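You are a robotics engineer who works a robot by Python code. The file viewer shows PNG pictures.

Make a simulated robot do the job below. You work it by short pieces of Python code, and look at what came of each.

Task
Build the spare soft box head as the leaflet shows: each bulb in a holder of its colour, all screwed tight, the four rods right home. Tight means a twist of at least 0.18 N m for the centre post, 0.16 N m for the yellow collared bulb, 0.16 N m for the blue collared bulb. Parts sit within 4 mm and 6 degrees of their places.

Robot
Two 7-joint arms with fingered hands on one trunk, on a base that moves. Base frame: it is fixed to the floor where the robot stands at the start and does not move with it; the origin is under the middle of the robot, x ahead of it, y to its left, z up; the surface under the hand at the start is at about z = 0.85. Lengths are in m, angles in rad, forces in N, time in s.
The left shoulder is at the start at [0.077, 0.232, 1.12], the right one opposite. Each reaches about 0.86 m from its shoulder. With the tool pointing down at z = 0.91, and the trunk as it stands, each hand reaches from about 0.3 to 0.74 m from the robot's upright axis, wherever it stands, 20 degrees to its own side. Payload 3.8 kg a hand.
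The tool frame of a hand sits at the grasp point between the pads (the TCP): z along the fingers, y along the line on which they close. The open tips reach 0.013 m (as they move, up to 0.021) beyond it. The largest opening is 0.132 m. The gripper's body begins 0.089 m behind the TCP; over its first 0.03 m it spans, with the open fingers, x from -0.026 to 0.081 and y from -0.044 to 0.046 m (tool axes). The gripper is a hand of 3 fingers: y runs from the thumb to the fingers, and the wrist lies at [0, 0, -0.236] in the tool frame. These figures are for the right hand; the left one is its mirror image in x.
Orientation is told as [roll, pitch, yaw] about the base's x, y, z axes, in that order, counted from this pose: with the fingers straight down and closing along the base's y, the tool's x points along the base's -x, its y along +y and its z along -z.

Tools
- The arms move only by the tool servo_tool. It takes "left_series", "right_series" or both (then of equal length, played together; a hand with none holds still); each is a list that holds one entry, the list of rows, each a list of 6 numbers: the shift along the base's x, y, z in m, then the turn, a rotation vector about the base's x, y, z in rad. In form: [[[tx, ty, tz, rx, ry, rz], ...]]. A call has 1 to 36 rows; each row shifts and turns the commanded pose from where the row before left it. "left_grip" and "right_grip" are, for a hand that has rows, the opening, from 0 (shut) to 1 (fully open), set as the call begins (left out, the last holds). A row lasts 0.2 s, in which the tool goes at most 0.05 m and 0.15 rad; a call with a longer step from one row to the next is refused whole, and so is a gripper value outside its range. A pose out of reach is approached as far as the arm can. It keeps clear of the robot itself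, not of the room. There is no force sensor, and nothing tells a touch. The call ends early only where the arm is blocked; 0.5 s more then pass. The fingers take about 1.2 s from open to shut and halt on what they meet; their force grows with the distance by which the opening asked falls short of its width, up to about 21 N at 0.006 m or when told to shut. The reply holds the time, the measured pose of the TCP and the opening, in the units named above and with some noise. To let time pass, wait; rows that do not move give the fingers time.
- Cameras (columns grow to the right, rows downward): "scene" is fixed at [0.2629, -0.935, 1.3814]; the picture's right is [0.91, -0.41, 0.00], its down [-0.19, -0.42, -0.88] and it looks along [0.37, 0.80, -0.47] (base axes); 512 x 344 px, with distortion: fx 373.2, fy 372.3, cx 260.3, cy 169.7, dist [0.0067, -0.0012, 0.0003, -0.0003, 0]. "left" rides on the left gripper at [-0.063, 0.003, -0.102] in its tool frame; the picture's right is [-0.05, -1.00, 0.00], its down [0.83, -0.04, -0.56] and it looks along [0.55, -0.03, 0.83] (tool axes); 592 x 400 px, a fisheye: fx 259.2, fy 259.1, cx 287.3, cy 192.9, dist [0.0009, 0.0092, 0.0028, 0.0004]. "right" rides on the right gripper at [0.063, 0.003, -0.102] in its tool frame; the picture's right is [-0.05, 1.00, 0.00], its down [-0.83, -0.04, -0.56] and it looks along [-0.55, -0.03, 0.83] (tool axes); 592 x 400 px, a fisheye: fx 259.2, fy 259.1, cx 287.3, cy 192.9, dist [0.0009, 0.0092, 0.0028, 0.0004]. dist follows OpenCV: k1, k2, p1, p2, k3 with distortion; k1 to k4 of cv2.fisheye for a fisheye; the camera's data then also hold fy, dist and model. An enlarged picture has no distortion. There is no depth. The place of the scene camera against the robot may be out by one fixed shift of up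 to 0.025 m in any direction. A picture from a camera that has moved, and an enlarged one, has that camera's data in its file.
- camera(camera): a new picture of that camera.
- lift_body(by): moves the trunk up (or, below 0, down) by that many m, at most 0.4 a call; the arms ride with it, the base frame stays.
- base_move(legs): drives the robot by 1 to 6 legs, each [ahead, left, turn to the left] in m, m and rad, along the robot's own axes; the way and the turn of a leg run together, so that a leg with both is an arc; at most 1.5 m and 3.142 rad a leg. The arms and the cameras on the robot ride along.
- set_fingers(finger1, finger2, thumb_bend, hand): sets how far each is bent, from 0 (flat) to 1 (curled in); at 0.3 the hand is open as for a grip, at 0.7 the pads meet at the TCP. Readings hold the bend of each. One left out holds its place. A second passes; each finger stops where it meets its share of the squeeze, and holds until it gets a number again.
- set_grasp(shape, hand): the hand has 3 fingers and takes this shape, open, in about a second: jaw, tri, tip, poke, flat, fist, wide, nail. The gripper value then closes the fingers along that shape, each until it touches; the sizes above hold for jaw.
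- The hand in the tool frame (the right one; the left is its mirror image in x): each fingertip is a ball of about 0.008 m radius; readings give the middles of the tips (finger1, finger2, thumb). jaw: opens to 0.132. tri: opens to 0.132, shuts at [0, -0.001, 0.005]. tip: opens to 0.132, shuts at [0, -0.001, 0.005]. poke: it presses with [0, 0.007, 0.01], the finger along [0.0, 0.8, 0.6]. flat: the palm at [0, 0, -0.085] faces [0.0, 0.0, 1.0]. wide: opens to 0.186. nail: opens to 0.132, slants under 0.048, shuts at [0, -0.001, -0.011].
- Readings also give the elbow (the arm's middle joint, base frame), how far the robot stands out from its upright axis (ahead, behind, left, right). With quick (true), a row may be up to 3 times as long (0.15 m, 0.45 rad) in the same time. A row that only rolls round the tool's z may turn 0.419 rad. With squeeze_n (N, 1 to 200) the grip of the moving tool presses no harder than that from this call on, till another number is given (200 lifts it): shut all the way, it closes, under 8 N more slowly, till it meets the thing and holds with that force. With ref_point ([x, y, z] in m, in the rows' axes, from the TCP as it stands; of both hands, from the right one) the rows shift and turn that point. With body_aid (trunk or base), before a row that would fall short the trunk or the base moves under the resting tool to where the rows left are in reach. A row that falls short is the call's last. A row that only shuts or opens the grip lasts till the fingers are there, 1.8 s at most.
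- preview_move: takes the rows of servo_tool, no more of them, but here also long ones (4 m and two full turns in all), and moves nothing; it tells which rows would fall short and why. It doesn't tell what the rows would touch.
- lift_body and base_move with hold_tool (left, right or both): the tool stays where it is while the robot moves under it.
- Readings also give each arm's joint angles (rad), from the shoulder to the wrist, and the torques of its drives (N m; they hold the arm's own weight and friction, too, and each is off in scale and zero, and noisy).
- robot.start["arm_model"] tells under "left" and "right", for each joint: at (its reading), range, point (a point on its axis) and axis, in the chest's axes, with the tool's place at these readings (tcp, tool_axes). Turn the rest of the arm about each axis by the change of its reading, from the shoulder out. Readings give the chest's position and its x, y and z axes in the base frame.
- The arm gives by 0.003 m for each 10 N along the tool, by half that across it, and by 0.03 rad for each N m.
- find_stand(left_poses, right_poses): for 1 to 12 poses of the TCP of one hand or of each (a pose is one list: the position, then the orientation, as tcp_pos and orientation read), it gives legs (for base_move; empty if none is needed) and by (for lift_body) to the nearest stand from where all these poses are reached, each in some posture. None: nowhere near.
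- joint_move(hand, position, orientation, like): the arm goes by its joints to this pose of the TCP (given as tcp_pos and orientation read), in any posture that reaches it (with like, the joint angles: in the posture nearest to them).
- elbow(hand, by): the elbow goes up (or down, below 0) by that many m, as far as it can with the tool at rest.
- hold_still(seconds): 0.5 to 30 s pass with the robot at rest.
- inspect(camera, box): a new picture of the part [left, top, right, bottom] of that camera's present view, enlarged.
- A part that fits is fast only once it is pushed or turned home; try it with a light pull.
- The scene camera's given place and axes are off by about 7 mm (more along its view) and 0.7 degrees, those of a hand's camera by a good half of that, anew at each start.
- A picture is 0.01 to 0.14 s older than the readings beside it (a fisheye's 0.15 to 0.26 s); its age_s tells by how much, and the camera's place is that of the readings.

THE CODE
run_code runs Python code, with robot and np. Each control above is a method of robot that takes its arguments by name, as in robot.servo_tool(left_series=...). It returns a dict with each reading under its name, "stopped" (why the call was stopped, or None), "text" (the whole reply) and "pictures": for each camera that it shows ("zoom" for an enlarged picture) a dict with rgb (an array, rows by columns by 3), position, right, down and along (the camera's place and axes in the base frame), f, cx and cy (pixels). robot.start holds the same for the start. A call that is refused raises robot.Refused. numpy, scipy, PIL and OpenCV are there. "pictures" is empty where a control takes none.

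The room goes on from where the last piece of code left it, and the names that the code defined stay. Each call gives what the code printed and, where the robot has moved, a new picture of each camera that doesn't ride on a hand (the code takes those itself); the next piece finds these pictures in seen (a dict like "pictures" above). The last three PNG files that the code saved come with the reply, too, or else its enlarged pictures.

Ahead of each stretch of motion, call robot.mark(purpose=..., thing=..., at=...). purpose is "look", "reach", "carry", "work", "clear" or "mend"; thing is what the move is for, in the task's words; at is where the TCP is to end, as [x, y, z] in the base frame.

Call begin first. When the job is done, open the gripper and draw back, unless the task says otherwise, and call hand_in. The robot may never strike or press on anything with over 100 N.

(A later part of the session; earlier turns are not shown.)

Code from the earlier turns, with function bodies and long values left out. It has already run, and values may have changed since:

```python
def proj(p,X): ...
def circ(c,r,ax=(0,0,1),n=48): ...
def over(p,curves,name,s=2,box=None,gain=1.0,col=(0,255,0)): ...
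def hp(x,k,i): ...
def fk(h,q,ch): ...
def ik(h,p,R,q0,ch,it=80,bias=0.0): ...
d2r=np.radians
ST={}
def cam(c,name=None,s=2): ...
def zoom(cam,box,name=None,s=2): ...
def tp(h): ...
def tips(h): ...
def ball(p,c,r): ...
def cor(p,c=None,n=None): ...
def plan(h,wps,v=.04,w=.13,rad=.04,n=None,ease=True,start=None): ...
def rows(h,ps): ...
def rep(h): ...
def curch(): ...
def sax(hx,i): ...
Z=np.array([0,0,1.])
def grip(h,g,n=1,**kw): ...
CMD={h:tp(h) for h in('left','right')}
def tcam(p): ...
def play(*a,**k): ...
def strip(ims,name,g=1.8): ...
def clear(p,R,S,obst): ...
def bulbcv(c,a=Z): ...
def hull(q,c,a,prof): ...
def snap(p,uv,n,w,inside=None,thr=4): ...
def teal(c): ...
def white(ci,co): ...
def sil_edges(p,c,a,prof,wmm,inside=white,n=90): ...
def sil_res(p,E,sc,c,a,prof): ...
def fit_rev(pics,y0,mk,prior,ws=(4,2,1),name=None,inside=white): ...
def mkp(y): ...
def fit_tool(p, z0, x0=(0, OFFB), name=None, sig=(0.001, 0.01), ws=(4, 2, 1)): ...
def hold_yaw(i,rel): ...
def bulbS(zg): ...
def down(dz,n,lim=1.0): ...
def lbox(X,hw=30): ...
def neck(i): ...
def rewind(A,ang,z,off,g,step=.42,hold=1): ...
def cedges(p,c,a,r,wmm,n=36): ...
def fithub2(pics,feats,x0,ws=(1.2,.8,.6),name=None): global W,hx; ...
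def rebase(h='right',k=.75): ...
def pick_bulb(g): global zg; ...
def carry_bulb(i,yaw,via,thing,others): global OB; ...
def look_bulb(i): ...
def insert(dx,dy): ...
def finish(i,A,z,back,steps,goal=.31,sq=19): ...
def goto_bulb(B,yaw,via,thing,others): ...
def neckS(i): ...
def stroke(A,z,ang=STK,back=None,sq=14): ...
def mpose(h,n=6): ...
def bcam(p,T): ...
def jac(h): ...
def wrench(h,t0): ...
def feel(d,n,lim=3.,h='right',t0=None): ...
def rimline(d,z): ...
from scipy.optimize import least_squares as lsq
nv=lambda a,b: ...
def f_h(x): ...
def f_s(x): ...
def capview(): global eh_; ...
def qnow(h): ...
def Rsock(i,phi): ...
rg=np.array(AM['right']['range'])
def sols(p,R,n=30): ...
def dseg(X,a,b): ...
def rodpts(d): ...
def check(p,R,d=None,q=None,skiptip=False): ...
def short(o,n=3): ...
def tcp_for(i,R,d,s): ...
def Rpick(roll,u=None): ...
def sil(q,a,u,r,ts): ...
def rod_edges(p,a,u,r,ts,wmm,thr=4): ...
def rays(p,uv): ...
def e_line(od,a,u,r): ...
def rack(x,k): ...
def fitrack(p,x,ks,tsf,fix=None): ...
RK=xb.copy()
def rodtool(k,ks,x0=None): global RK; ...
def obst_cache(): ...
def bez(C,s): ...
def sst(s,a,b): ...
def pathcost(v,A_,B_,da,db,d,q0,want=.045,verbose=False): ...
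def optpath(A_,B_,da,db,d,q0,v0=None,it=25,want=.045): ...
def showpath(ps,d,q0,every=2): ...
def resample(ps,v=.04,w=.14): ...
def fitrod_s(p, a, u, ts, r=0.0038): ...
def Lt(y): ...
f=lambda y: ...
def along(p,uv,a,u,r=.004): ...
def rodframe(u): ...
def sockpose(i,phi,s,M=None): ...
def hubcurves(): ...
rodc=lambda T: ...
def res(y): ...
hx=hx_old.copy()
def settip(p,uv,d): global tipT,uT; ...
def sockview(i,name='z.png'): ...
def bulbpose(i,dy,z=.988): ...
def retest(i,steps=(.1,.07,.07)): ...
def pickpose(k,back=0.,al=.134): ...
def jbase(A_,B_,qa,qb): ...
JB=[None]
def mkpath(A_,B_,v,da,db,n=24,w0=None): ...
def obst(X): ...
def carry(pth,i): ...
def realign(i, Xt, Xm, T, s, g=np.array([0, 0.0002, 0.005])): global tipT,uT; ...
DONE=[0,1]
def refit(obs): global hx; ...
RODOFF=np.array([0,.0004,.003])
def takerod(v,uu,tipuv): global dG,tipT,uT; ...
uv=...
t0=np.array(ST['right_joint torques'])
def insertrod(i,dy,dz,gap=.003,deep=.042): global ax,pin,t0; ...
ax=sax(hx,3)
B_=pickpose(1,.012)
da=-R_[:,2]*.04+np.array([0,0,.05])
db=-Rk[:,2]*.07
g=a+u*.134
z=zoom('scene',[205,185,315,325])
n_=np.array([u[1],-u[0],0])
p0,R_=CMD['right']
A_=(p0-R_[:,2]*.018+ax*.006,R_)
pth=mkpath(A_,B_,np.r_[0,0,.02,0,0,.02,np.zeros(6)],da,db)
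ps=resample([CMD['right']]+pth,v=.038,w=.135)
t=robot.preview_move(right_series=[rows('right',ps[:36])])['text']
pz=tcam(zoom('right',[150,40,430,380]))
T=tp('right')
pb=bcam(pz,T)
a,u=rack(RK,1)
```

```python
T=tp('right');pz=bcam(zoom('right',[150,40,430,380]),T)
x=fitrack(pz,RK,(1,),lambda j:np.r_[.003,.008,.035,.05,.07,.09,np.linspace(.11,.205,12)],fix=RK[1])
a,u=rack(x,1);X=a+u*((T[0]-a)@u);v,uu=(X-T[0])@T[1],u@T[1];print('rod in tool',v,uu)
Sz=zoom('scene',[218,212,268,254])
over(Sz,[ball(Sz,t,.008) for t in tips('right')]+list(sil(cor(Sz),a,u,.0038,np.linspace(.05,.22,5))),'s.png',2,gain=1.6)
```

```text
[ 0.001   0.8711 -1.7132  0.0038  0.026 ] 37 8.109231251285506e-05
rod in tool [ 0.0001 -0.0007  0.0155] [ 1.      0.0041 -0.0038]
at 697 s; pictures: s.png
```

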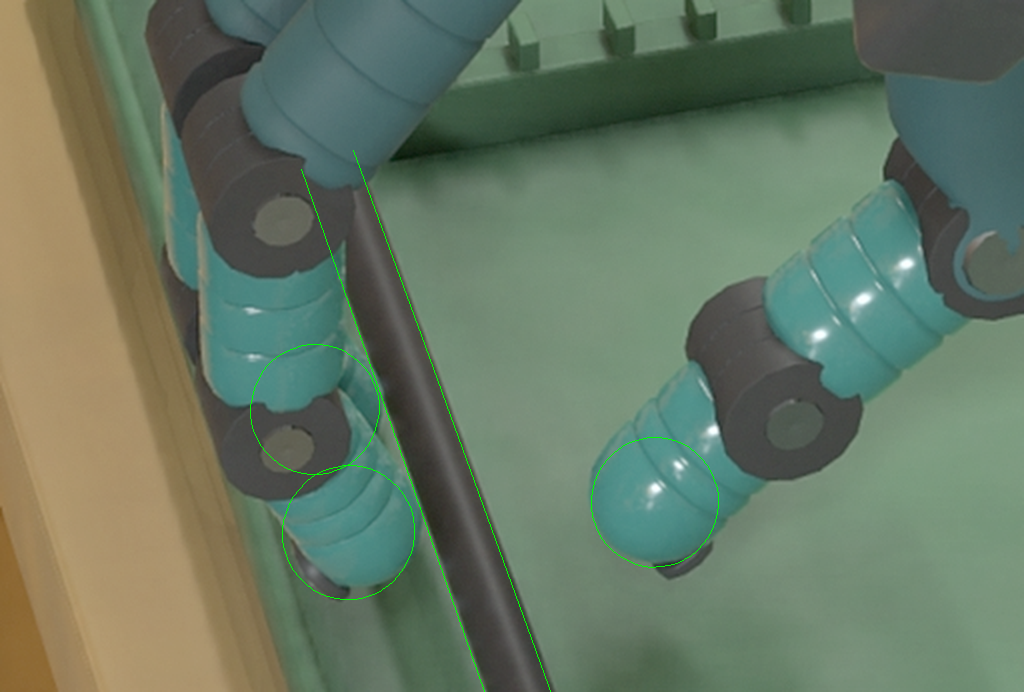

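```python
pz=tcam(zoom('right',[150,40,430,380]));dG=-along(pz,(590,920),v,uu);print('d',dG)
p0,R_=CMD['right'];t0=np.array(ST['right_joint torques'])
play(right=plan('right',[(p0+R_@(v-RODOFF),R_)],v=.005),right_grip=.09,show=False);print(wrench('right',t0)[:3])
grip('right',0,n=3,squeeze_n=7,show=False);grip('right',0,n=1,squeeze_n=16);print(ST['right_fingertips'])
uT=np.array([1,-.003,-.003]);uT/=np.linalg.norm(uT);tipT=np.array([0,.0002,.0035])-uT*dG
strip([zoom('right',[220,140,350,250])['rgb'],zoom('right',[255,295,325,365])['rgb']],'z.png',1.5)
obst_cache();np.set_printoptions(precision=2)
for ph in(-130,-120,-110,-100,-90,-80,-70,-60):
    for s in(.012,-.04):
        P=sockpose(2,d2r(ph),s);q,e,el=ik('right',*P,np.array([1.96,1.63,-1.94,1.73,0.31,1.48,2.16]),curch(),it=60)
        print(ph,s,P[0],q,round(e,4),short(check(*P,None,q),4),el)
np.set_printoptions(precision=4);print(rg)
```

```text
d 0.18164294673000594
[ 0.5112 -0.3388 -0.0753]
right t 702.7 tcp [ 0.4636 -0.374   0.8737] err mm [-0.9 -1.2  0.9] mrad [3. 1. 2.] w 0.0056 
   q [1.801, 2.292, -1.738, 2.34, -1.194, 1.389, 0.876] tq [2.13, 2.01, 4.35, -0.11, 0.24, 0.17, 0.05] elb [0.3331, -0.5687, 1.2083]
[[0.0122, 0.0091, 0.0052], [-0.0122, 0.0091, 0.0047], [-0.0001, -0.0102, 0.0033]]
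-130 0.012 [ 0.55 -0.1   1.07] [ 1.8   1.89 -2.02  2.24  0.84  1.1   1.61] 0.0 table 55 larm 59 hub 121 pan 157 [ 0.45 -0.52  1.18]
-130 -0.04 [ 0.57 -0.09  1.02] [ 1.69  1.72 -2.    2.11  0.89  1.16  1.5 ] 0.0001 table 10 larm 40 hub 79 pan 107 [ 0.49 -0.5   1.16]
-120 0.012 [ 0.55 -0.1   1.07] [ 1.85  1.86 -1.98  2.12  0.66  1.15  1.81] 0.0 larm 62 table 72 hub 118 pan 155 [ 0.46 -0.52  1.18]
-120 -0.04 [ 0.57 -0.09  1.02] [ 1.75  1.7  -1.98  2.    0.71  1.19  1.69] 0.0 table 27 larm 44 hub 76 pan 104 [ 0.5  -0.49  1.16]
-110 0.012 [ 0.55 -0.1   1.07] [ 1.91  1.81 -1.96  2.    0.5   1.22  1.97] 0.0 larm 63 table 91 hub 116 leaf 141 [ 0.47 -0.51  1.18]
-110 -0.04 [ 0.57 -0.09  1.02] [ 1.81  1.66 -1.96  1.89  0.55  1.26  1.86] 0.0 table 46 larm 47 hub 72 pan 102 [ 0.51 -0.48  1.16]
-100 0.012 [ 0.55 -0.1   1.07] [ 1.96  1.74 -1.94  1.89  0.37  1.32  2.1 ] 0.0 larm 65 table 111 hub 113 leaf 123 [ 0.49 -0.49  1.18]
-100 -0.04 [ 0.57 -0.09  1.02] [ 1.87  1.6  -1.95  1.77  0.41  1.34  1.98] 0.0001 larm 48 table 66 hub 68 leaf 86 [ 0.52 -0.46  1.17]
-90 0.012 [ 0.55 -0.1   1.07] [ 2.01  1.65 -1.92  1.78  0.26  1.44  2.19] 0.0 larm 67 hub 109 leaf 110 table 132 [ 0.51 -0.47  1.19]
-90 -0.04 [ 0.57 -0.09  1.02] [ 1.93  1.52 -1.94  1.66  0.29  1.45  2.08] 0.0 larm 50 hub 62 leaf 73 table 87 [ 0.54 -0.44  1.17]
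-80 0.012 [ 0.55 -0.1   1.07] [ 2.05  1.56 -1.9   1.67  0.17  1.56  2.25] 0.0001 larm 69 leaf 102 rod3 104 hub 106 [ 0.53 -0.45  1.19]
-80 -0.04 [ 0.57 -0.09  1.02] [ 1.97  1.44 -1.93  1.56  0.18  1.56  2.15] 0.0 larm 48 hub 57 leaf 65 rod3 83 [ 0.55 -0.42  1.17]
-70 0.012 [ 0.55 -0.1   1.07] [ 2.09  1.47 -1.88  1.57  0.08  1.68  2.3 ] 0.0 rod3 68 larm 69 leaf 99 hub 103 [ 0.54 -0.42  1.2 ]
-70 -0.04 [ 0.57 -0.08  1.02] [ 2.01  1.35 -1.91  1.45  0.08  1.68  2.2 ] 0.0 rod3 44 larm 47 hub 53 leaf 61 [ 0.56 -0.39  1.18]
-60 0.012 [ 0.55 -0.1   1.07] [ 2.12  1.37 -1.87  1.49 -0.    1.79  2.32] 0.0 rod3 38 larm 67 hub 101 leaf 101 [ 0.56 -0.39  1.2 ]
-60 -0.04 [ 0.57 -0.08  1.02] [ 2.04  1.26 -1.9   1.36 -0.01  1.79  2.23] 0.0 rod3 9 larm 45 hub 51 leaf 66 [ 0.57 -0.36  1.18]
[[-1.1519  2.9671]
 [-0.4014  2.5656]
 [-2.5656  2.5656]
 [ 0.0349  2.5133]
 [-2.8623  2.8623]
 [-2.0071  2.0071]
 [-3.002   3.002 ]]
at 703 s; pictures: scene, z.png
```

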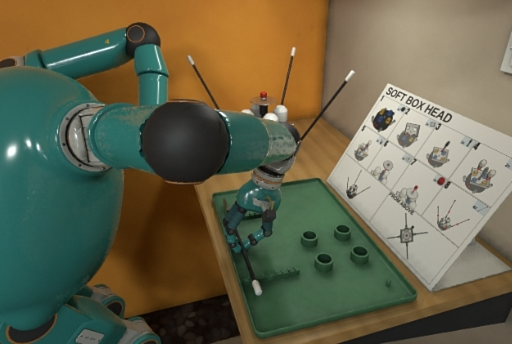

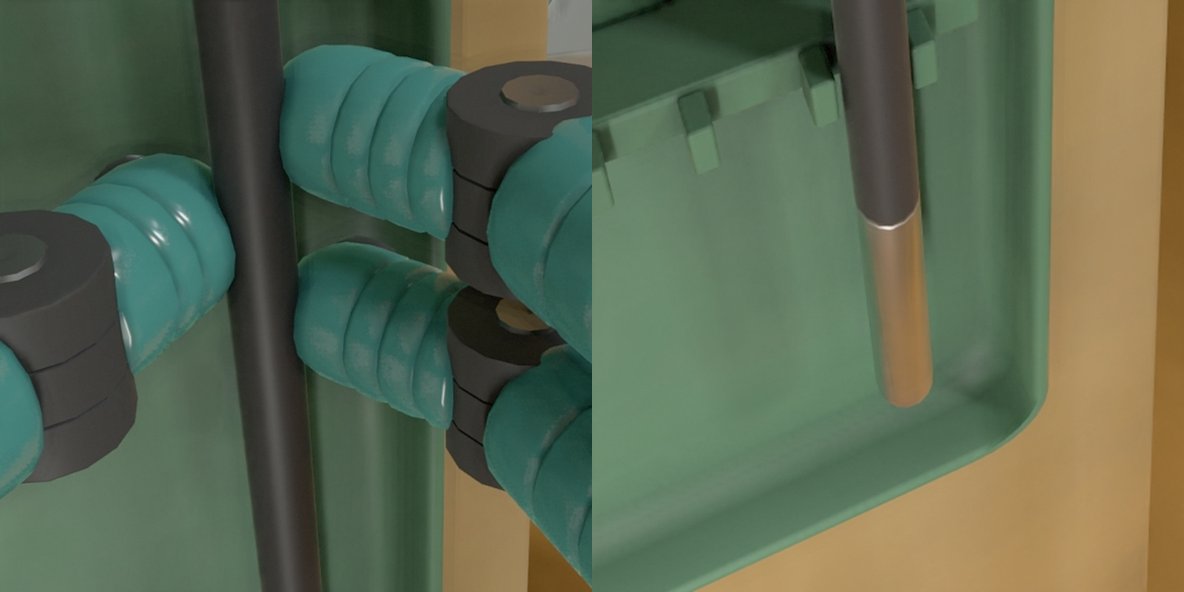

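```python
print(tp('left'),qnow('left'),ST['left_elbow']);print(fk('left',qnow('left'),curch())[2]);print(curch())
PH=d2r(-95);B_=sockpose(2,PH,.012);print(B_,hp(hx,'M',2),hp(hx,'M',1),sax(hx,1))
print(short(check(*B_,dG,None),4),short(check(*sockpose(2,PH,-.04),dG,None,True),5))
L=cam('left','l.png',2)
```

```text
(array([ 0.5682, -0.0071,  0.9285]), array([[-0.1642, -0.3325,  0.9287],
       [-0.0572,  0.9431,  0.3275],
       [-0.9848,  0.0007, -0.1739]])) [ 2.485 -0.024 -2.033  1.96  -2.395  1.805  1.094] [0.3827, 0.0897, 1.2094]
[[ 0.0812  0.0988  1.095 ]
 [ 0.0806  0.1624  1.122 ]
 [ 0.1702  0.1466  1.1549]
 [ 0.3838  0.0906  1.2098]
 [ 0.3912  0.0267  1.1336]
 [ 0.3492 -0.0838  0.9694]
 [ 0.4003 -0.0657  0.96  ]]
(array([ 0.1354, -0.0674,  1.103 ]), array([[ 0.837 , -0.4079,  0.3648],
       [ 0.3739,  0.913 ,  0.1629],
       [-0.3995,  0.    ,  0.9167]]))
(array([ 0.5499, -0.1028,  1.067 ]), array([[-0.3686,  0.7036, -0.6075],
       [-0.3268,  0.5137,  0.7933],
       [ 0.8702,  0.491 ,  0.0406]])) [ 0.6193 -0.0358  0.899 ] [0.6276 0.1158 0.899 ] [-0.3307  0.3689  0.8686]
larm 21 hub 22 pan 34 table 50 larm 20 hub 45 pan 48 table 75 leaf 92
at 705 s; pictures: l.png
```

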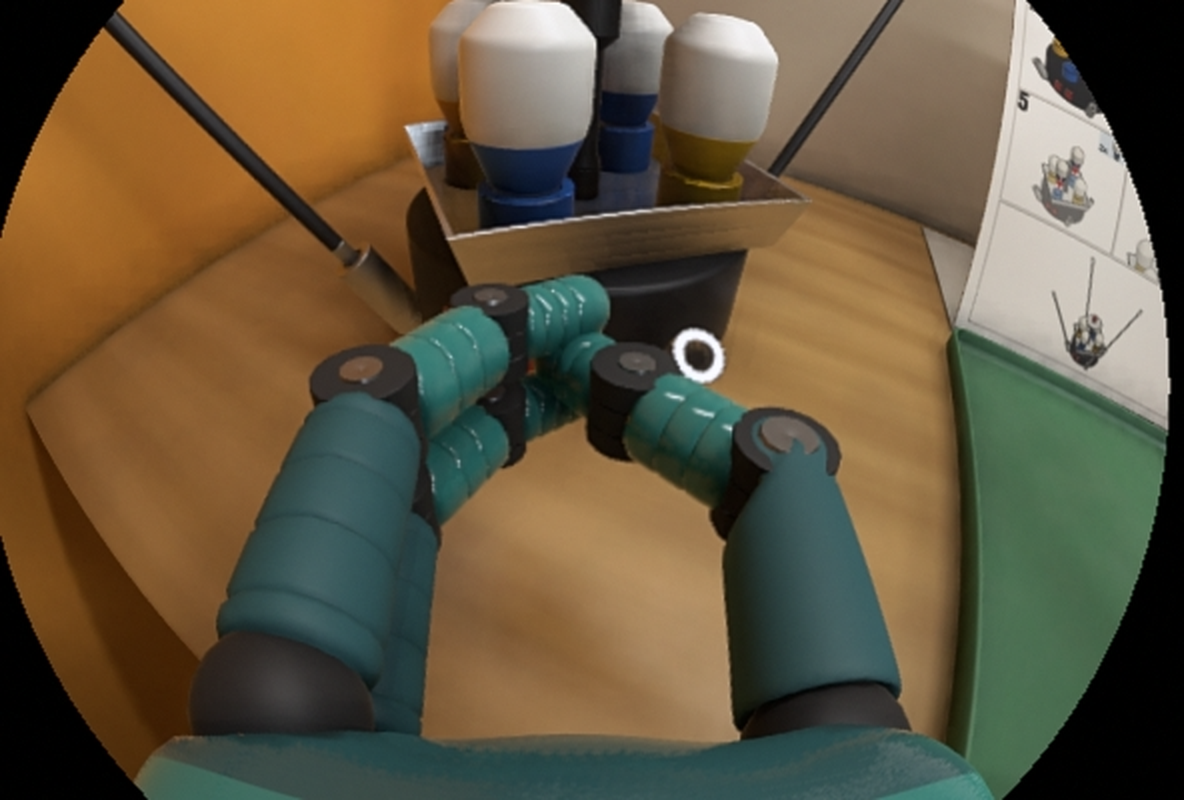

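```python
p0,R_=CMD['right'];A_=(p0+[0,0,.025],R_);B_=sockpose(2,PH,.014)
da=np.array([0,0,.10]);db=sax(hx,2)*.05
JB[0]=jbase(A_,B_,qnow('right'),[1.98,1.7,-1.93,1.83,0.31,1.38,2.15])
showpath(mkpath(A_,B_,np.r_[0,-.02,.06,0.02,-.02,.08,np.zeros(6)],da,db),dG,qnow('right'))
v2s=optpath(A_,B_,da,db,dG,qnow('right'),np.r_[0,-.02,.06,0.02,-.02,.08,np.zeros(6)],want=.055,it=14)
pth=mkpath(A_,B_,v2s,da,db,n=48);showpath(pth,dG,qnow('right'),3)
```

```text
joints [ 1.83  2.32 -1.67  2.34 -1.14  1.47  0.88] [ 1.99  1.7  -1.92  1.84  0.31  1.38  2.15]
0 [ 0.46 -0.37  0.9 ] tip [ 0.49 -0.19  0.9 ] [ 1.83  2.32 -1.67  2.34 -1.14  1.47  0.88] 0.0 table 2 larm 105 self 176
2 [ 0.47 -0.37  0.94] tip [ 0.49 -0.19  0.94] [ 1.88  2.33 -1.57  2.32 -1.05  1.59  0.92] 0.0 table 40 larm 91 self 175
4 [ 0.47 -0.35  0.97] tip [ 0.51 -0.17  0.97] [ 1.91  2.29 -1.49  2.25 -0.92  1.68  1.01] 0.0 table 71 larm 84 self 167
6 [ 0.48 -0.33  0.99] tip [ 0.54 -0.16  1.  ] [ 1.92  2.22 -1.46  2.15 -0.78  1.72  1.14] 0.0 larm 87 table 96 self 147
8 [ 0.49 -0.3   1.02] tip [ 0.58 -0.15  1.01] [ 1.91  2.14 -1.46  2.04 -0.64  1.74  1.29] 0.0 larm 97 self 110 table 116
10 [ 0.5  -0.28  1.03] tip [ 0.61 -0.14  1.02] [ 1.88  2.08 -1.47  1.94 -0.48  1.74  1.45] 0.0 self 71 larm 105 hub 112
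12 [ 0.51 -0.25  1.05] tip [ 0.64 -0.13  1.01] [ 1.86  2.01 -1.5   1.87 -0.32  1.71  1.63] 0.0 self 41 hub 95 pan 101
14 [ 0.52 -0.23  1.06] tip [ 0.65 -0.12  0.99] [ 1.83  1.96 -1.54  1.83 -0.16  1.67  1.81] 0.0 self 39 pan 80 hub 84
16 [ 0.52 -0.2   1.07] tip [ 0.64 -0.11  0.97] [ 1.8   1.92 -1.57  1.83 -0.02  1.6   1.97] 0.0 pan 66 self 70 hub 74
18 [ 0.53 -0.17  1.08] tip [ 0.63 -0.1   0.95] [ 1.78  1.87 -1.6   1.84  0.11  1.52  2.1 ] 0.0 pan 59 hub 64 larm 67
20 [ 0.54 -0.14  1.08] tip [ 0.62 -0.08  0.94] [ 1.77  1.82 -1.62  1.86  0.2   1.45  2.19] 0.0 larm 43 hub 54 pan 55
22 [ 0.54 -0.12  1.08] tip [ 0.61 -0.06  0.92] [ 1.76  1.77 -1.63  1.87  0.26  1.39  2.22] 0.0 larm 26 hub 40 pan 47
24 [ 0.55 -0.1   1.07] tip [ 0.62 -0.04  0.91] [ 1.74  1.71 -1.64  1.84  0.28  1.36  2.21] 0.0 larm 20 hub 23 pan 35
cost 0.06744913867565401 [ 0.0469  0.0019 -0.0111  0.0231 -0.1467  0.0425 -0.0954 -0.0895 -0.1584  0.0105  0.1365 -0.0547]
0 [ 0.46 -0.37  0.9 ] tip [ 0.49 -0.19  0.9 ] [ 1.83  2.32 -1.67  2.34 -1.14  1.47  0.88] 0.0 table 2 larm 105 self 176
3 [ 0.47 -0.37  0.92] tip [ 0.49 -0.19  0.92] [ 1.86  2.33 -1.6   2.33 -1.08  1.56  0.91] 0.0 table 29 larm 95 self 176
6 [ 0.47 -0.36  0.94] tip [ 0.51 -0.18  0.94] [ 1.88  2.29 -1.55  2.27 -1.    1.62  0.97] 0.0 table 48 larm 89 self 173
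9 [ 0.48 -0.35  0.96] tip [ 0.54 -0.17  0.96] [ 1.88  2.23 -1.53  2.19 -0.9   1.66  1.06] 0.0 table 62 larm 91 self 168
12 [ 0.49 -0.33  0.97] tip [ 0.57 -0.17  0.97] [ 1.87  2.18 -1.53  2.09 -0.8   1.68  1.17] 0.0 table 73 larm 101 pan 154
15 [ 0.5  -0.32  0.98] tip [ 0.61 -0.17  0.97] [ 1.86  2.14 -1.55  2.   -0.69  1.69  1.29] 0.0 table 82 larm 118 self 130
18 [ 0.51 -0.31  0.99] tip [ 0.64 -0.18  0.97] [ 1.85  2.13 -1.56  1.93 -0.59  1.68  1.41] 0.0 table 82 self 107 pan 122
21 [ 0.52 -0.3   1.  ] tip [ 0.66 -0.19  0.97] [ 1.84  2.12 -1.56  1.9  -0.51  1.65  1.52] 0.0 table 84 self 87 pan 120
24 [ 0.53 -0.29  1.02] tip [ 0.67 -0.19  0.97] [ 1.84  2.12 -1.56  1.88 -0.44  1.63  1.63] 0.0 self 72 table 87 pan 119
27 [ 0.53 -0.27  1.03] tip [ 0.68 -0.19  0.97] [ 1.84  2.1  -1.56  1.87 -0.36  1.6   1.72] 0.0 self 61 table 88 pan 115
30 [ 0.53 -0.25  1.04] tip [ 0.68 -0.18  0.97] [ 1.83  2.07 -1.57  1.85 -0.26  1.59  1.83] 0.0 self 55 table 83 pan 104
33 [ 0.53 -0.23  1.05] tip [ 0.67 -0.16  0.96] [ 1.82  2.01 -1.59  1.84 -0.14  1.57  1.94] 0.0 self 64 table 73 pan 87
36 [ 0.54 -0.2   1.06] tip [ 0.66 -0.14  0.95] [ 1.8   1.95 -1.61  1.83 -0.01  1.54  2.04] 0.0 pan 70 table 85 self 89
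39 [ 0.54 -0.17  1.07] tip [ 0.64 -0.11  0.93] [ 1.79  1.89 -1.63  1.85  0.11  1.49  2.14] 0.0 pan 63 hub 70 table 75
42 [ 0.54 -0.14  1.08] tip [ 0.62 -0.08  0.93] [ 1.78  1.82 -1.65  1.86  0.21  1.43  2.2 ] 0.0 larm 46 hub 52 pan 57
45 [ 0.54 -0.12  1.08] tip [ 0.61 -0.06  0.92] [ 1.77  1.76 -1.65  1.86  0.27  1.38  2.22] 0.0 larm 26 hub 37 pan 46
48 [ 0.55 -0.1   1.07] tip [ 0.62 -0.04  0.91] [ 1.76  1.71 -1.66  1.84  0.28  1.36  2.2 ] 0.0 larm 20 hub 23 pan 35
at 705 s; pictures: none, as the robot has not moved
```

```python
M=hp(hx,'M',2)
Lz=zoom('left',[324,153,374,203]);over(Lz,[circ(M,.0097,sax(hx,2))],'l.png',1.5)
print(proj(cor(Lz),M),Lz['rgb'].shape)
uv=proj(cor(cam('scene')),M)[0];print(uv)
Sz=zoom('scene',[uv[0]-15,uv[1]-14,uv[0]+15,uv[1]+8]);over(Sz,[circ(M,.0097,sax(hx,2))],'s.png',2,gain=1.4)
```

```text
[[299.0377 299.7627]] (592, 592, 3)
[248.5909 153.9946]
at 708 s; pictures: l.png, s.png
```

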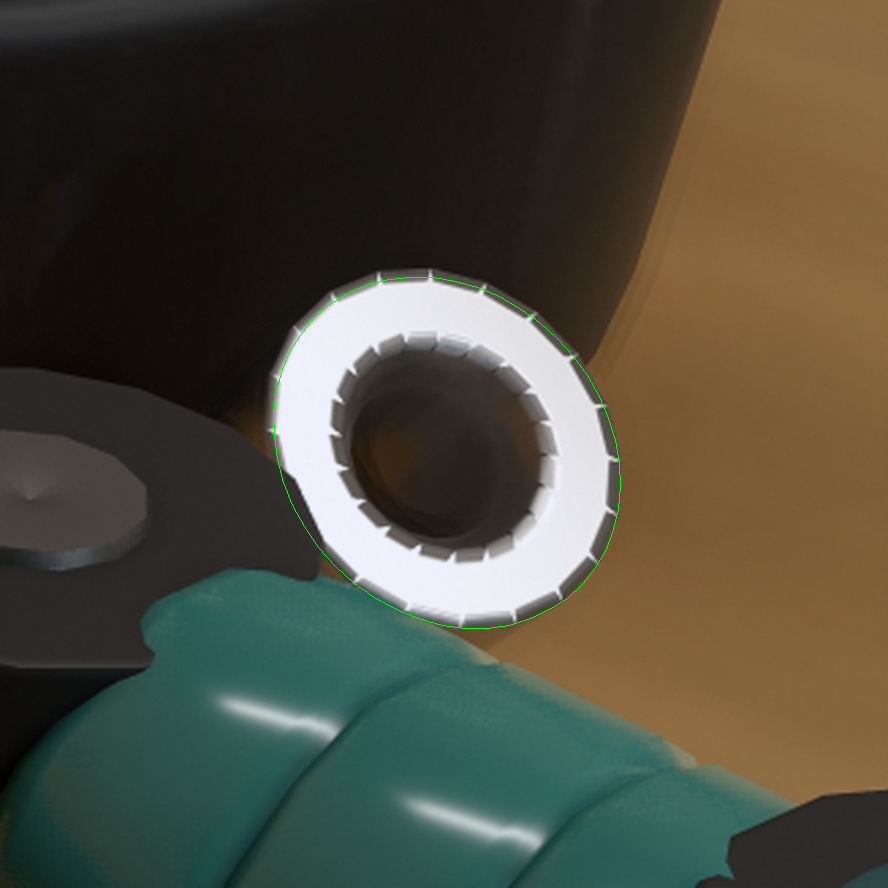

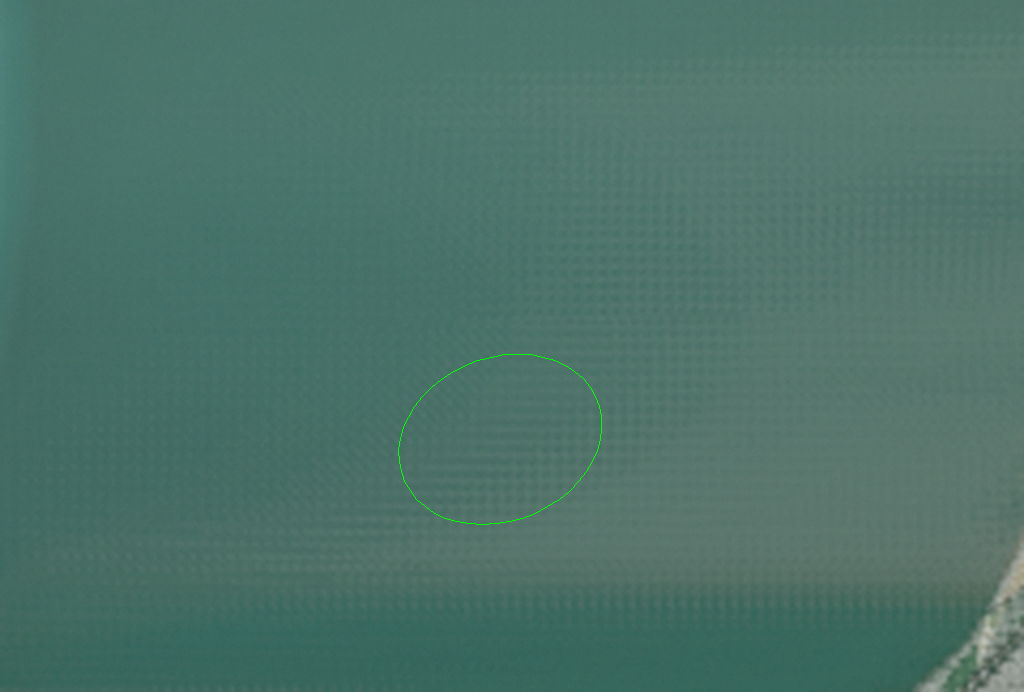

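```python
if carry(pth,2):
    Rt=sockview(2,'a.png');T=tp('right')
    Lz=zoom('left',[314,133,394,213]);over(Lz,[circ(M,.0097,sax(hx,2)),circ(T[0]+T[1]@tipT,.004,T[1]@uT)],'l.png',1.5)
    Sz=zoom('scene',[uv[0]-17,uv[1]-16,uv[0]+13,uv[1]+6]);over(Sz,[circ(M,.0097,sax(hx,2)),circ(T[0]+T[1]@tipT,.004,T[1]@uT)],'s.png',2,gain=1.4)
```

```text
22
every row is in reach
right t 715.0 tcp [ 0.5502 -0.1014  1.0693] err mm [1.1 2.  0.6] mrad [ 0. -4.  0.] w 0.0057 
   q [1.733, 1.703, -1.623, 1.833, 0.274, 1.361, 2.208] tq [9.16, 5.02, 5.53, 0.06, 0.81, 0.28, 0.03] elb [0.4974, -0.4865, 1.1727]
[[0.0122, 0.0091, 0.0052], [-0.0119, 0.0087, 0.0048], [-0.0001, -0.0102, 0.0033]]
mouth - tip in tool [-0.0135 -0.0028 -0.0006] axis in tool [ 1.      0.0008 -0.0049] rod [ 1.    -0.003 -0.003]
at 717 s; pictures: scene, a.png, l.png, s.png
```

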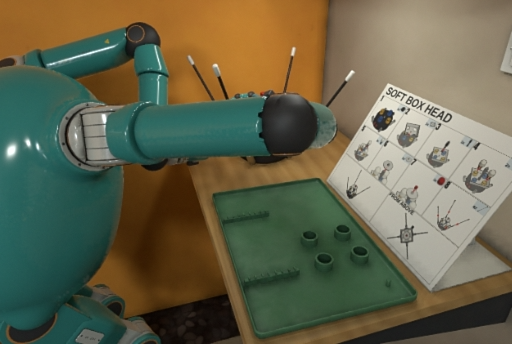

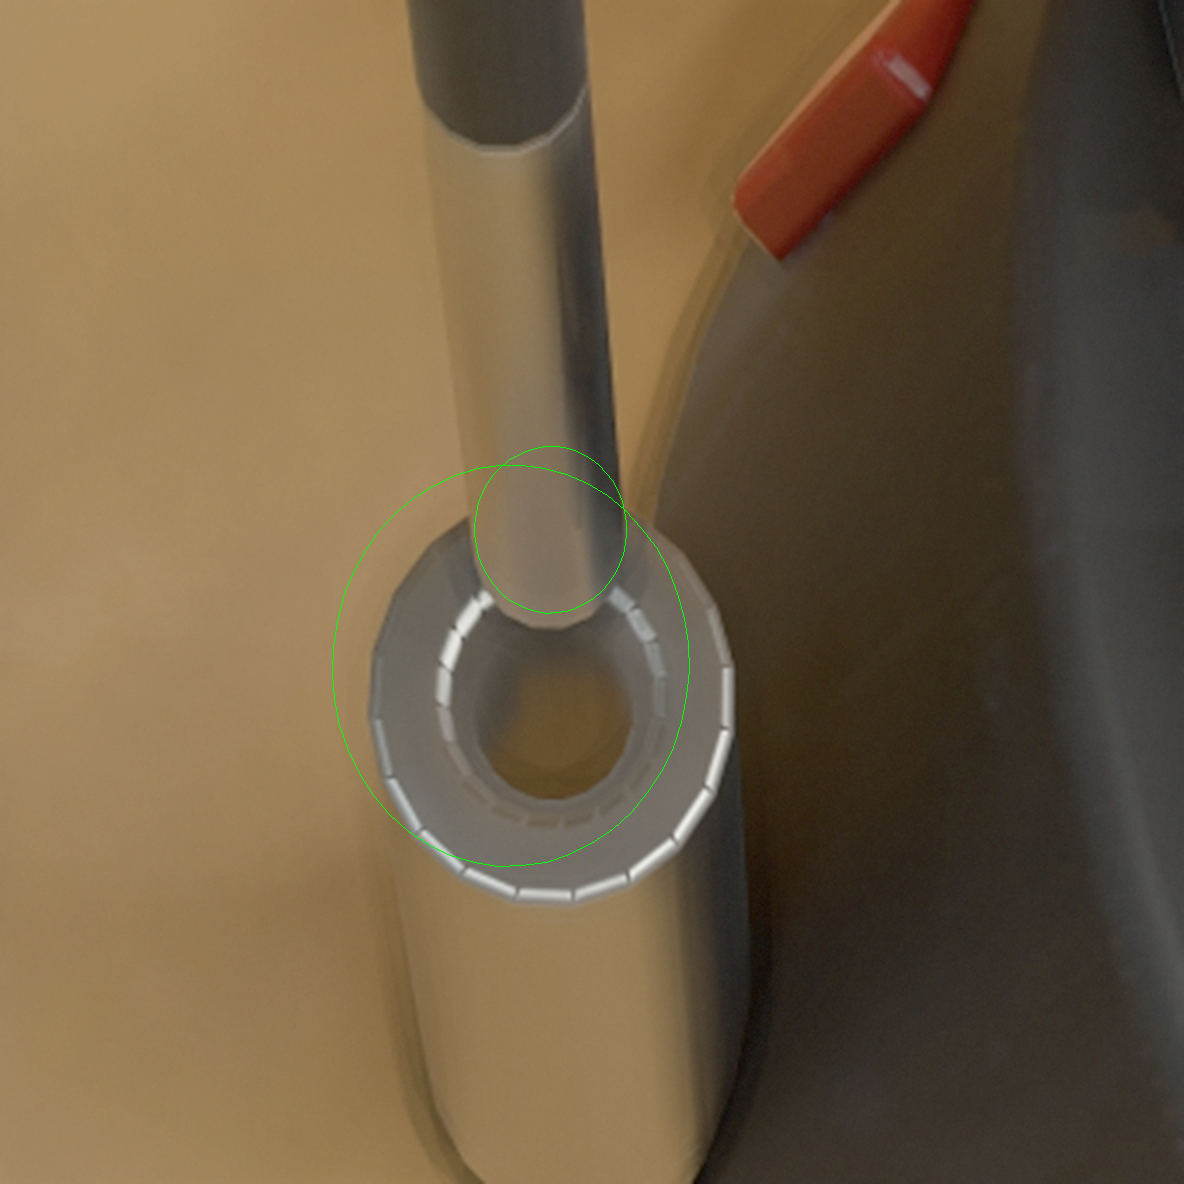

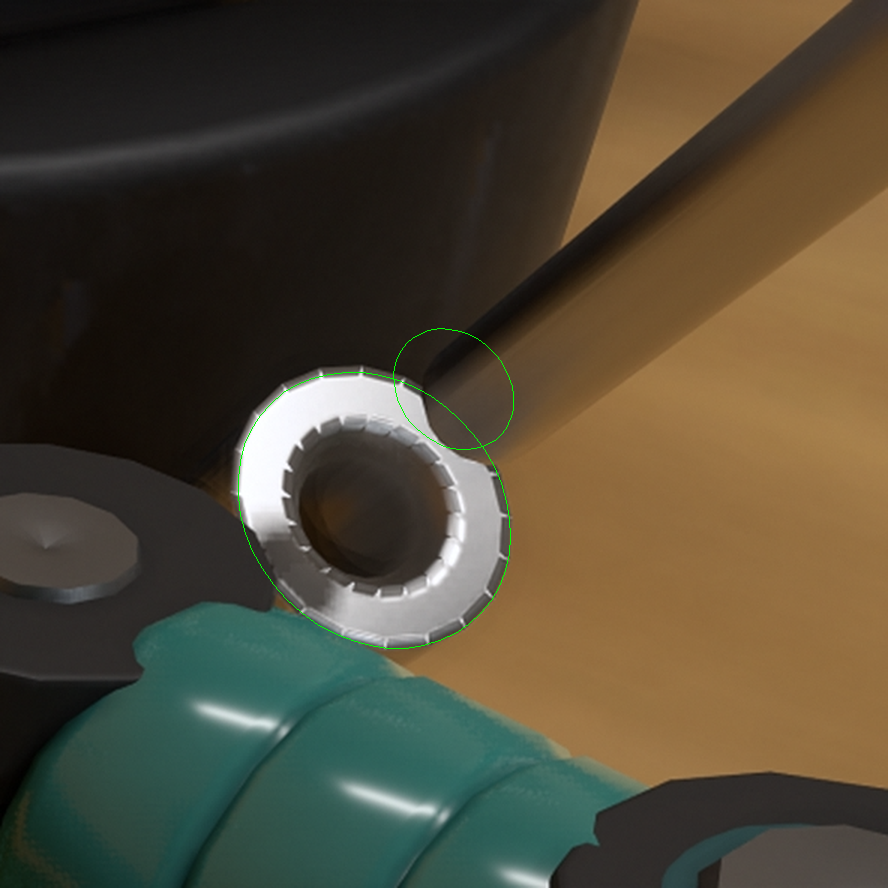

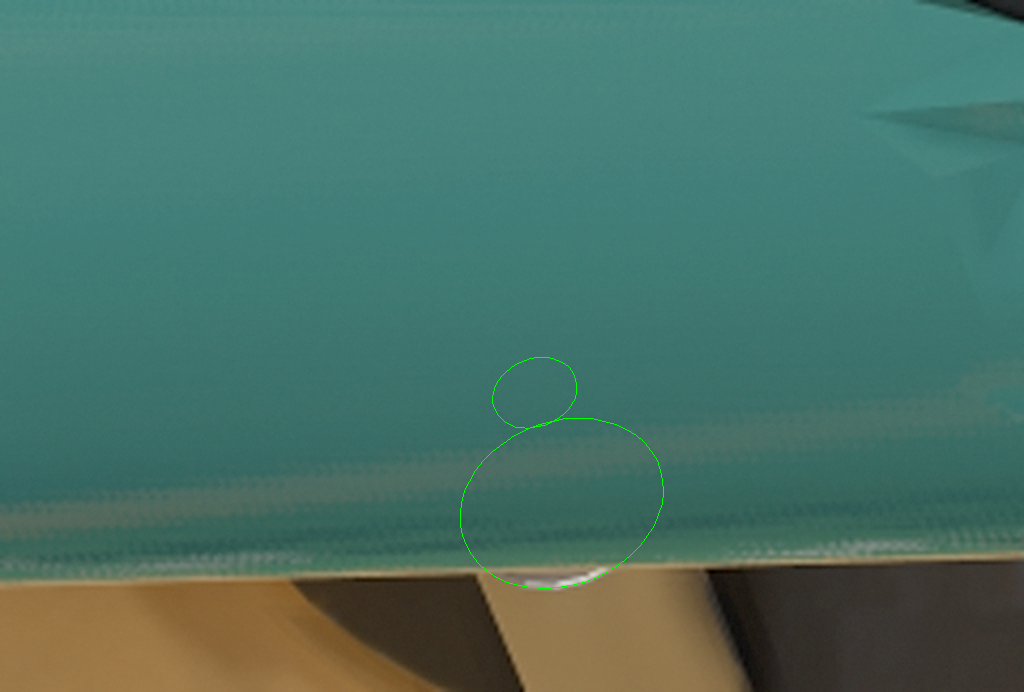

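```python
Rb=bcam(Rt,T);Rs=T[1]
def reloff(obs,M,R):
    def f(d):
        return np.concatenate([(proj(cor(p),M+R@d)[0]-proj(cor(p),M)[0])*s-(np.array(t)-m) for p,s,t,m in obs])
    s=lsq(f,np.array([.01,0,0]),x_scale=1e-3);print('tip - mouth (tool, mm)',s.x*1e3,'res',s.fun.round(1));return s.x
d=reloff([(Rb,2,(547,546),(552,697)),(Lz,1.5,(484,403),(373,507))],M,Rs)
```

```text
tip - mouth (tool, mm) [16.122   0.5806  0.4995] res [ 0.7 -0.2  0.4  0.7]
at 717 s; pictures: none, as the robot has not moved
```

```python
ax=sax(hx,2);p0,R_=CMD['right'];q=p0-ax*(d[0]-.0035)-R_@[0,d[1],d[2]]
play(right=plan('right',[(q,R_)],v=.006),show=False)
Rt=sockview(2,'a.png');T=tp('right');Rb=bcam(Rt,T)
Lz=zoom('left',[314,133,394,213]);over(Lz,[],'l.png',1.5,gain=1.4)
```

```text
mouth - tip in tool [-0.0017  0.0009  0.0003] axis in tool [ 1.     -0.0017  0.0009] rod [ 1.    -0.003 -0.003]
at 721 s; pictures: scene, a.png, l.png
```

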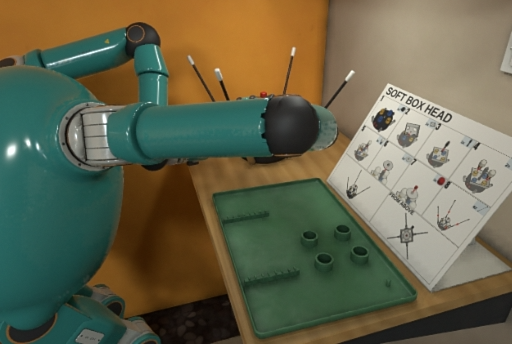

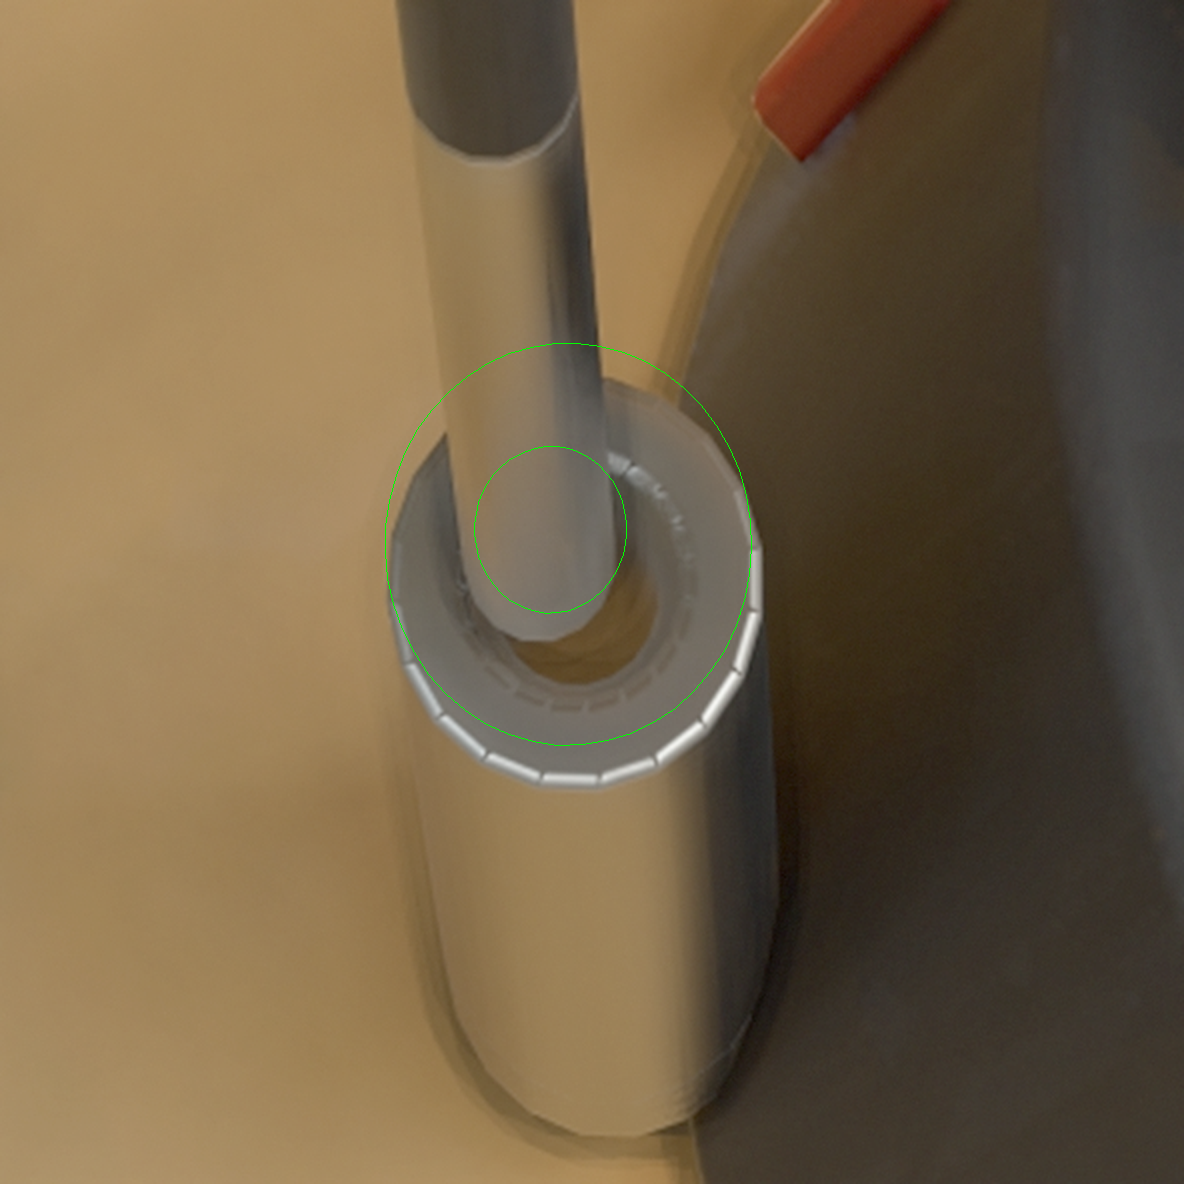

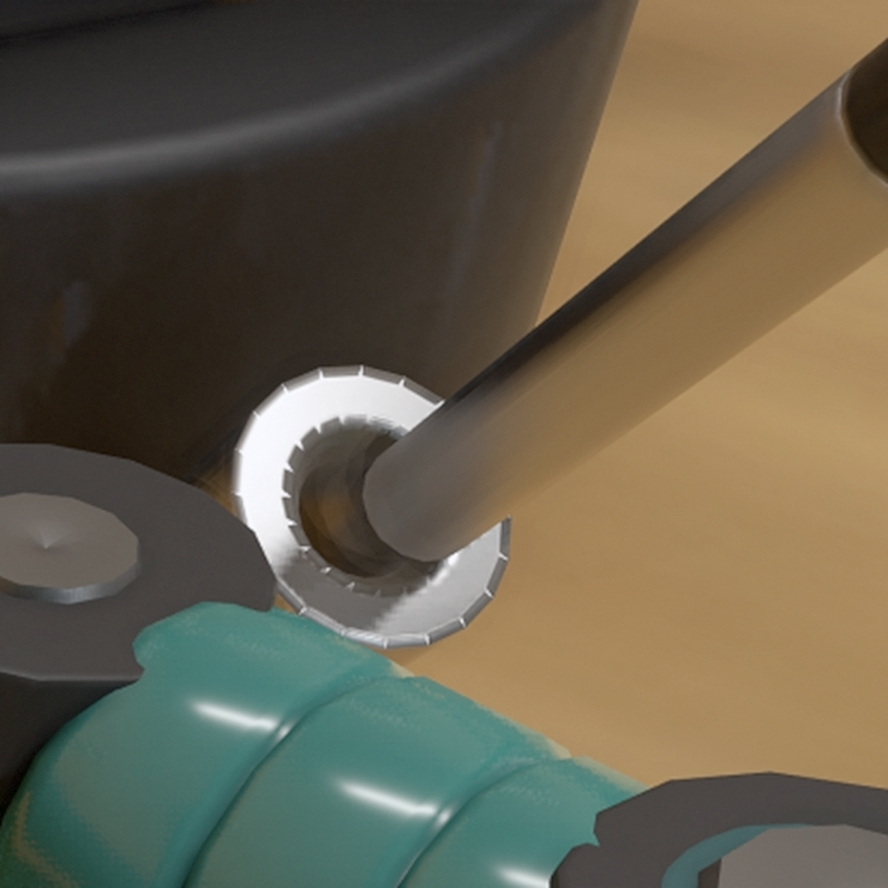

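```python
d=reloff([(Rb,2,(537,557),(576,580)),(Lz,1.5,(421,499),(373,507))],M,T[1])
ok=insertrod(2,-d[1],-d[2],d[0]);print(ok,wrench('right',t0))
zoom('right',[255,295,325,365],'a.png',1.5);Lz=zoom('left',[314,133,394,213]);over(Lz,[],'l.png',1.5,gain=1.4)
```

```text
tip - mouth (tool, mm) [ 4.5924 -1.6554 -0.7579] res [ 4.1 -1.3  2.5  4.7]
entry F 0.1 depth 0.006556676262870867
F 7.3 depth 0.03831932342309894
True [-3.3427 -1.9063  6.2579  0.071   0.1363  0.062 ]
at 726 s; pictures: scene, a.png, l.png
```

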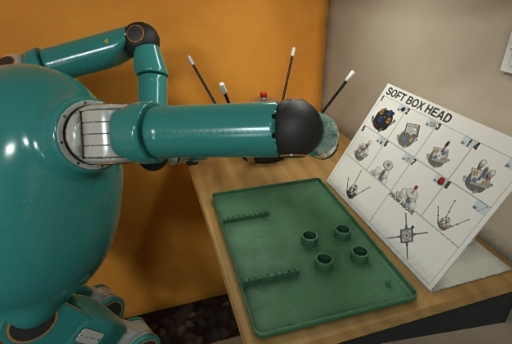

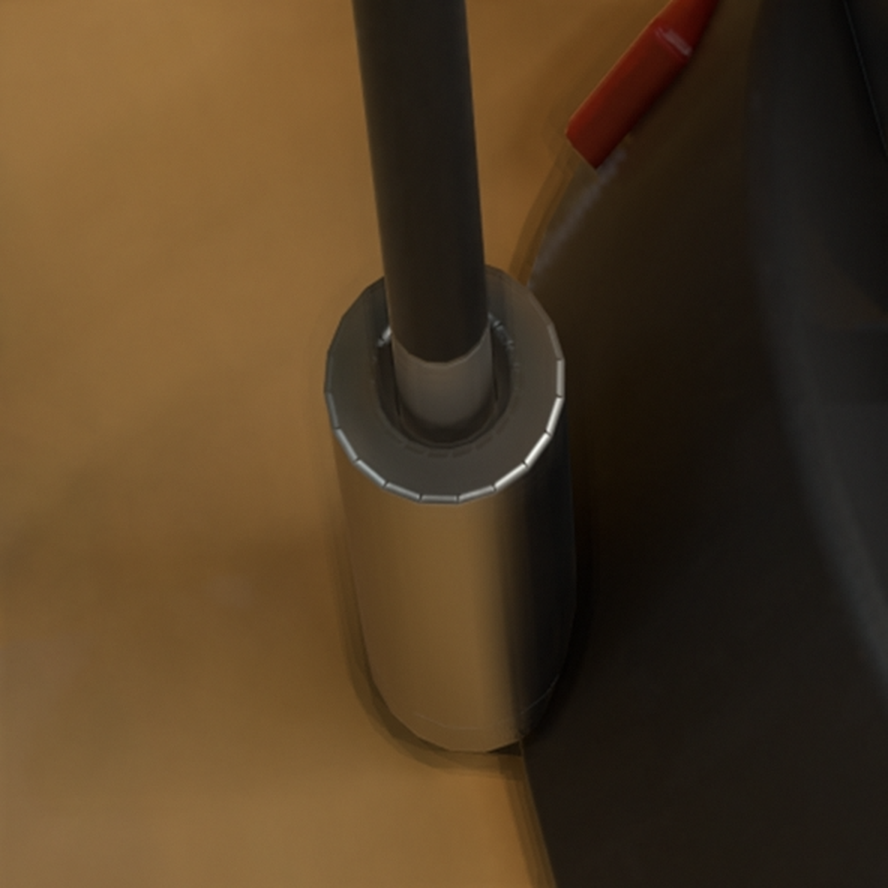

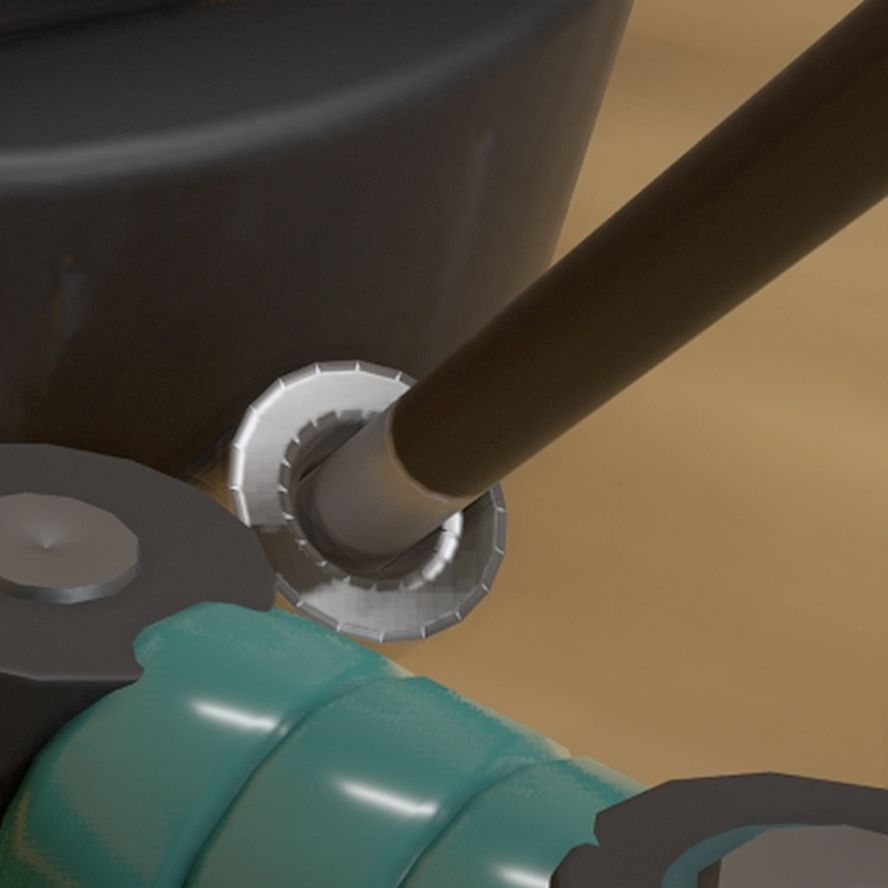

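```python
DONE[:]=[0,1,2,3]
p0,R_=CMD['right'];A_=(p0-R_[:,2]*.018+ax*.004,R_)
zz=np.array([.30,.954,0]);zz/=np.linalg.norm(zz);Rf=np.c_[Z,np.cross(zz,Z),zz]
B_=(np.array([.56,-.25,1.04]),Rf)
JB[0]=None;da=-R_[:,2]*.05;db=np.array([.02,.03,0])
pth=mkpath(A_,B_,np.r_[.03,-.02,0,.03,-.02,0,np.zeros(6)],da,db);showpath(pth,None,qnow('right'))
ps=resample([(p0+ax*.002,R_)]+pth,v=.03,w=.12);print(len(ps));print(robot.preview_move(right_series=[rows('right',ps[:36])])['text'])
```

```text
0 [ 0.58 -0.1   1.02] tip [ 0.58 -0.1   1.02] [ 1.65  1.56 -1.67  1.64  0.27  1.43  2.11] 0.0 rod2 5 larm 61 leaf 67
2 [ 0.59 -0.12  1.02] tip [ 0.59 -0.12  1.02] [ 1.64  1.57 -1.67  1.59  0.27  1.49  2.12] 0.0 rod2 23 leaf 57 table 75
4 [ 0.6  -0.13  1.02] tip [ 0.6  -0.13  1.02] [ 1.62  1.61 -1.68  1.59  0.29  1.51  2.12] 0.0 rod2 40 leaf 56 table 74
6 [ 0.6  -0.15  1.02] tip [ 0.6  -0.15  1.02] [ 1.6   1.68 -1.7   1.63  0.33  1.49  2.13] 0.0 rod2 55 leaf 64 table 72
8 [ 0.6  -0.16  1.03] tip [ 0.6  -0.16  1.03] [ 1.58  1.76 -1.72  1.7   0.38  1.44  2.14] 0.0 rod2 67 table 71 leaf 79
10 [ 0.6  -0.18  1.03] tip [ 0.6  -0.18  1.03] [ 1.55  1.85 -1.74  1.79  0.44  1.36  2.14] 0.0 table 72 rod2 76 leaf 100
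12 [ 0.6  -0.19  1.03] tip [ 0.6  -0.19  1.03] [ 1.53  1.95 -1.76  1.89  0.51  1.28  2.14] 0.0 table 74 rod2 83 leaf 127
14 [ 0.59 -0.2   1.03] tip [ 0.59 -0.2   1.03] [ 1.52  2.05 -1.78  1.99  0.58  1.19  2.14] 0.0 table 79 rod2 89 larm 143
16 [ 0.59 -0.21  1.03] tip [ 0.59 -0.21  1.03] [ 1.5   2.14 -1.81  2.1   0.64  1.1   2.13] 0.0 table 85 rod2 95 larm 149
18 [ 0.58 -0.22  1.04] tip [ 0.58 -0.22  1.04] [ 1.49  2.23 -1.83  2.19  0.7   1.03  2.13] 0.0 table 92 rod2 101 larm 155
20 [ 0.58 -0.23  1.04] tip [ 0.58 -0.23  1.04] [ 1.47  2.31 -1.84  2.26  0.73  0.99  2.13] 0.0 table 98 rod2 107 larm 161
22 [ 0.57 -0.24  1.04] tip [ 0.57 -0.24  1.04] [ 1.46  2.38 -1.86  2.29  0.74  0.98  2.13] 0.0 table 103 rod2 116 larm 168
24 [ 0.56 -0.25  1.04] tip [ 0.56 -0.25  1.04] [ 1.44  2.41 -1.87  2.29  0.72  1.02  2.14] 0.0 table 104 rod2 126 larm 175
13
every row is in reach
right fingertips at the last pose, as now bent (base frame): [[0.57, -0.249, 1.053], [0.57, -0.249, 1.029], [0.551, -0.245, 1.041]]
at 728 s; pictures: scene
```

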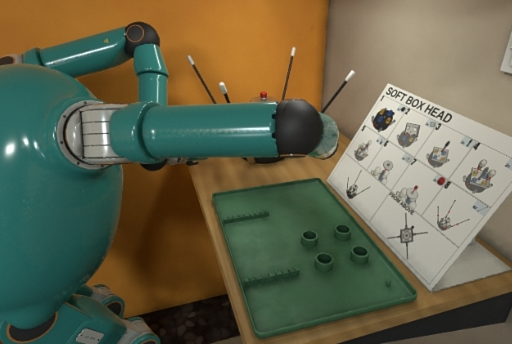

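```python
robot.mark(purpose='clear',thing='rod',at=B_[0].tolist())
play(right=[(p0+ax*.001,R_),(p0+ax*.002,R_)],show=False)
grip('right',.25,n=2,show=False)
play(right=ps[:5],show=False);play(right=ps[5:],right_grip=1.)
Rc=cam('right','a.png',2.4);Lz=zoom('left',[314,133,394,213]);over(Lz,[],'l.png',1.5,gain=1.4)
```

```text
right t 733.8 tcp [ 0.5612 -0.2507  1.042 ] err mm [ 1.2 -0.7  2. ] mrad [ 3. -3. -4.] w 0.1314 
   q [1.45, 2.447, -1.859, 2.302, 0.71, 1.028, 2.168] tq [0.16, 4.44, 4.14, -0.06, 0.32, 0.77, 0.09] elb [0.2885, -0.555, 1.2442]
at 735 s; pictures: scene, a.png, l.png
```

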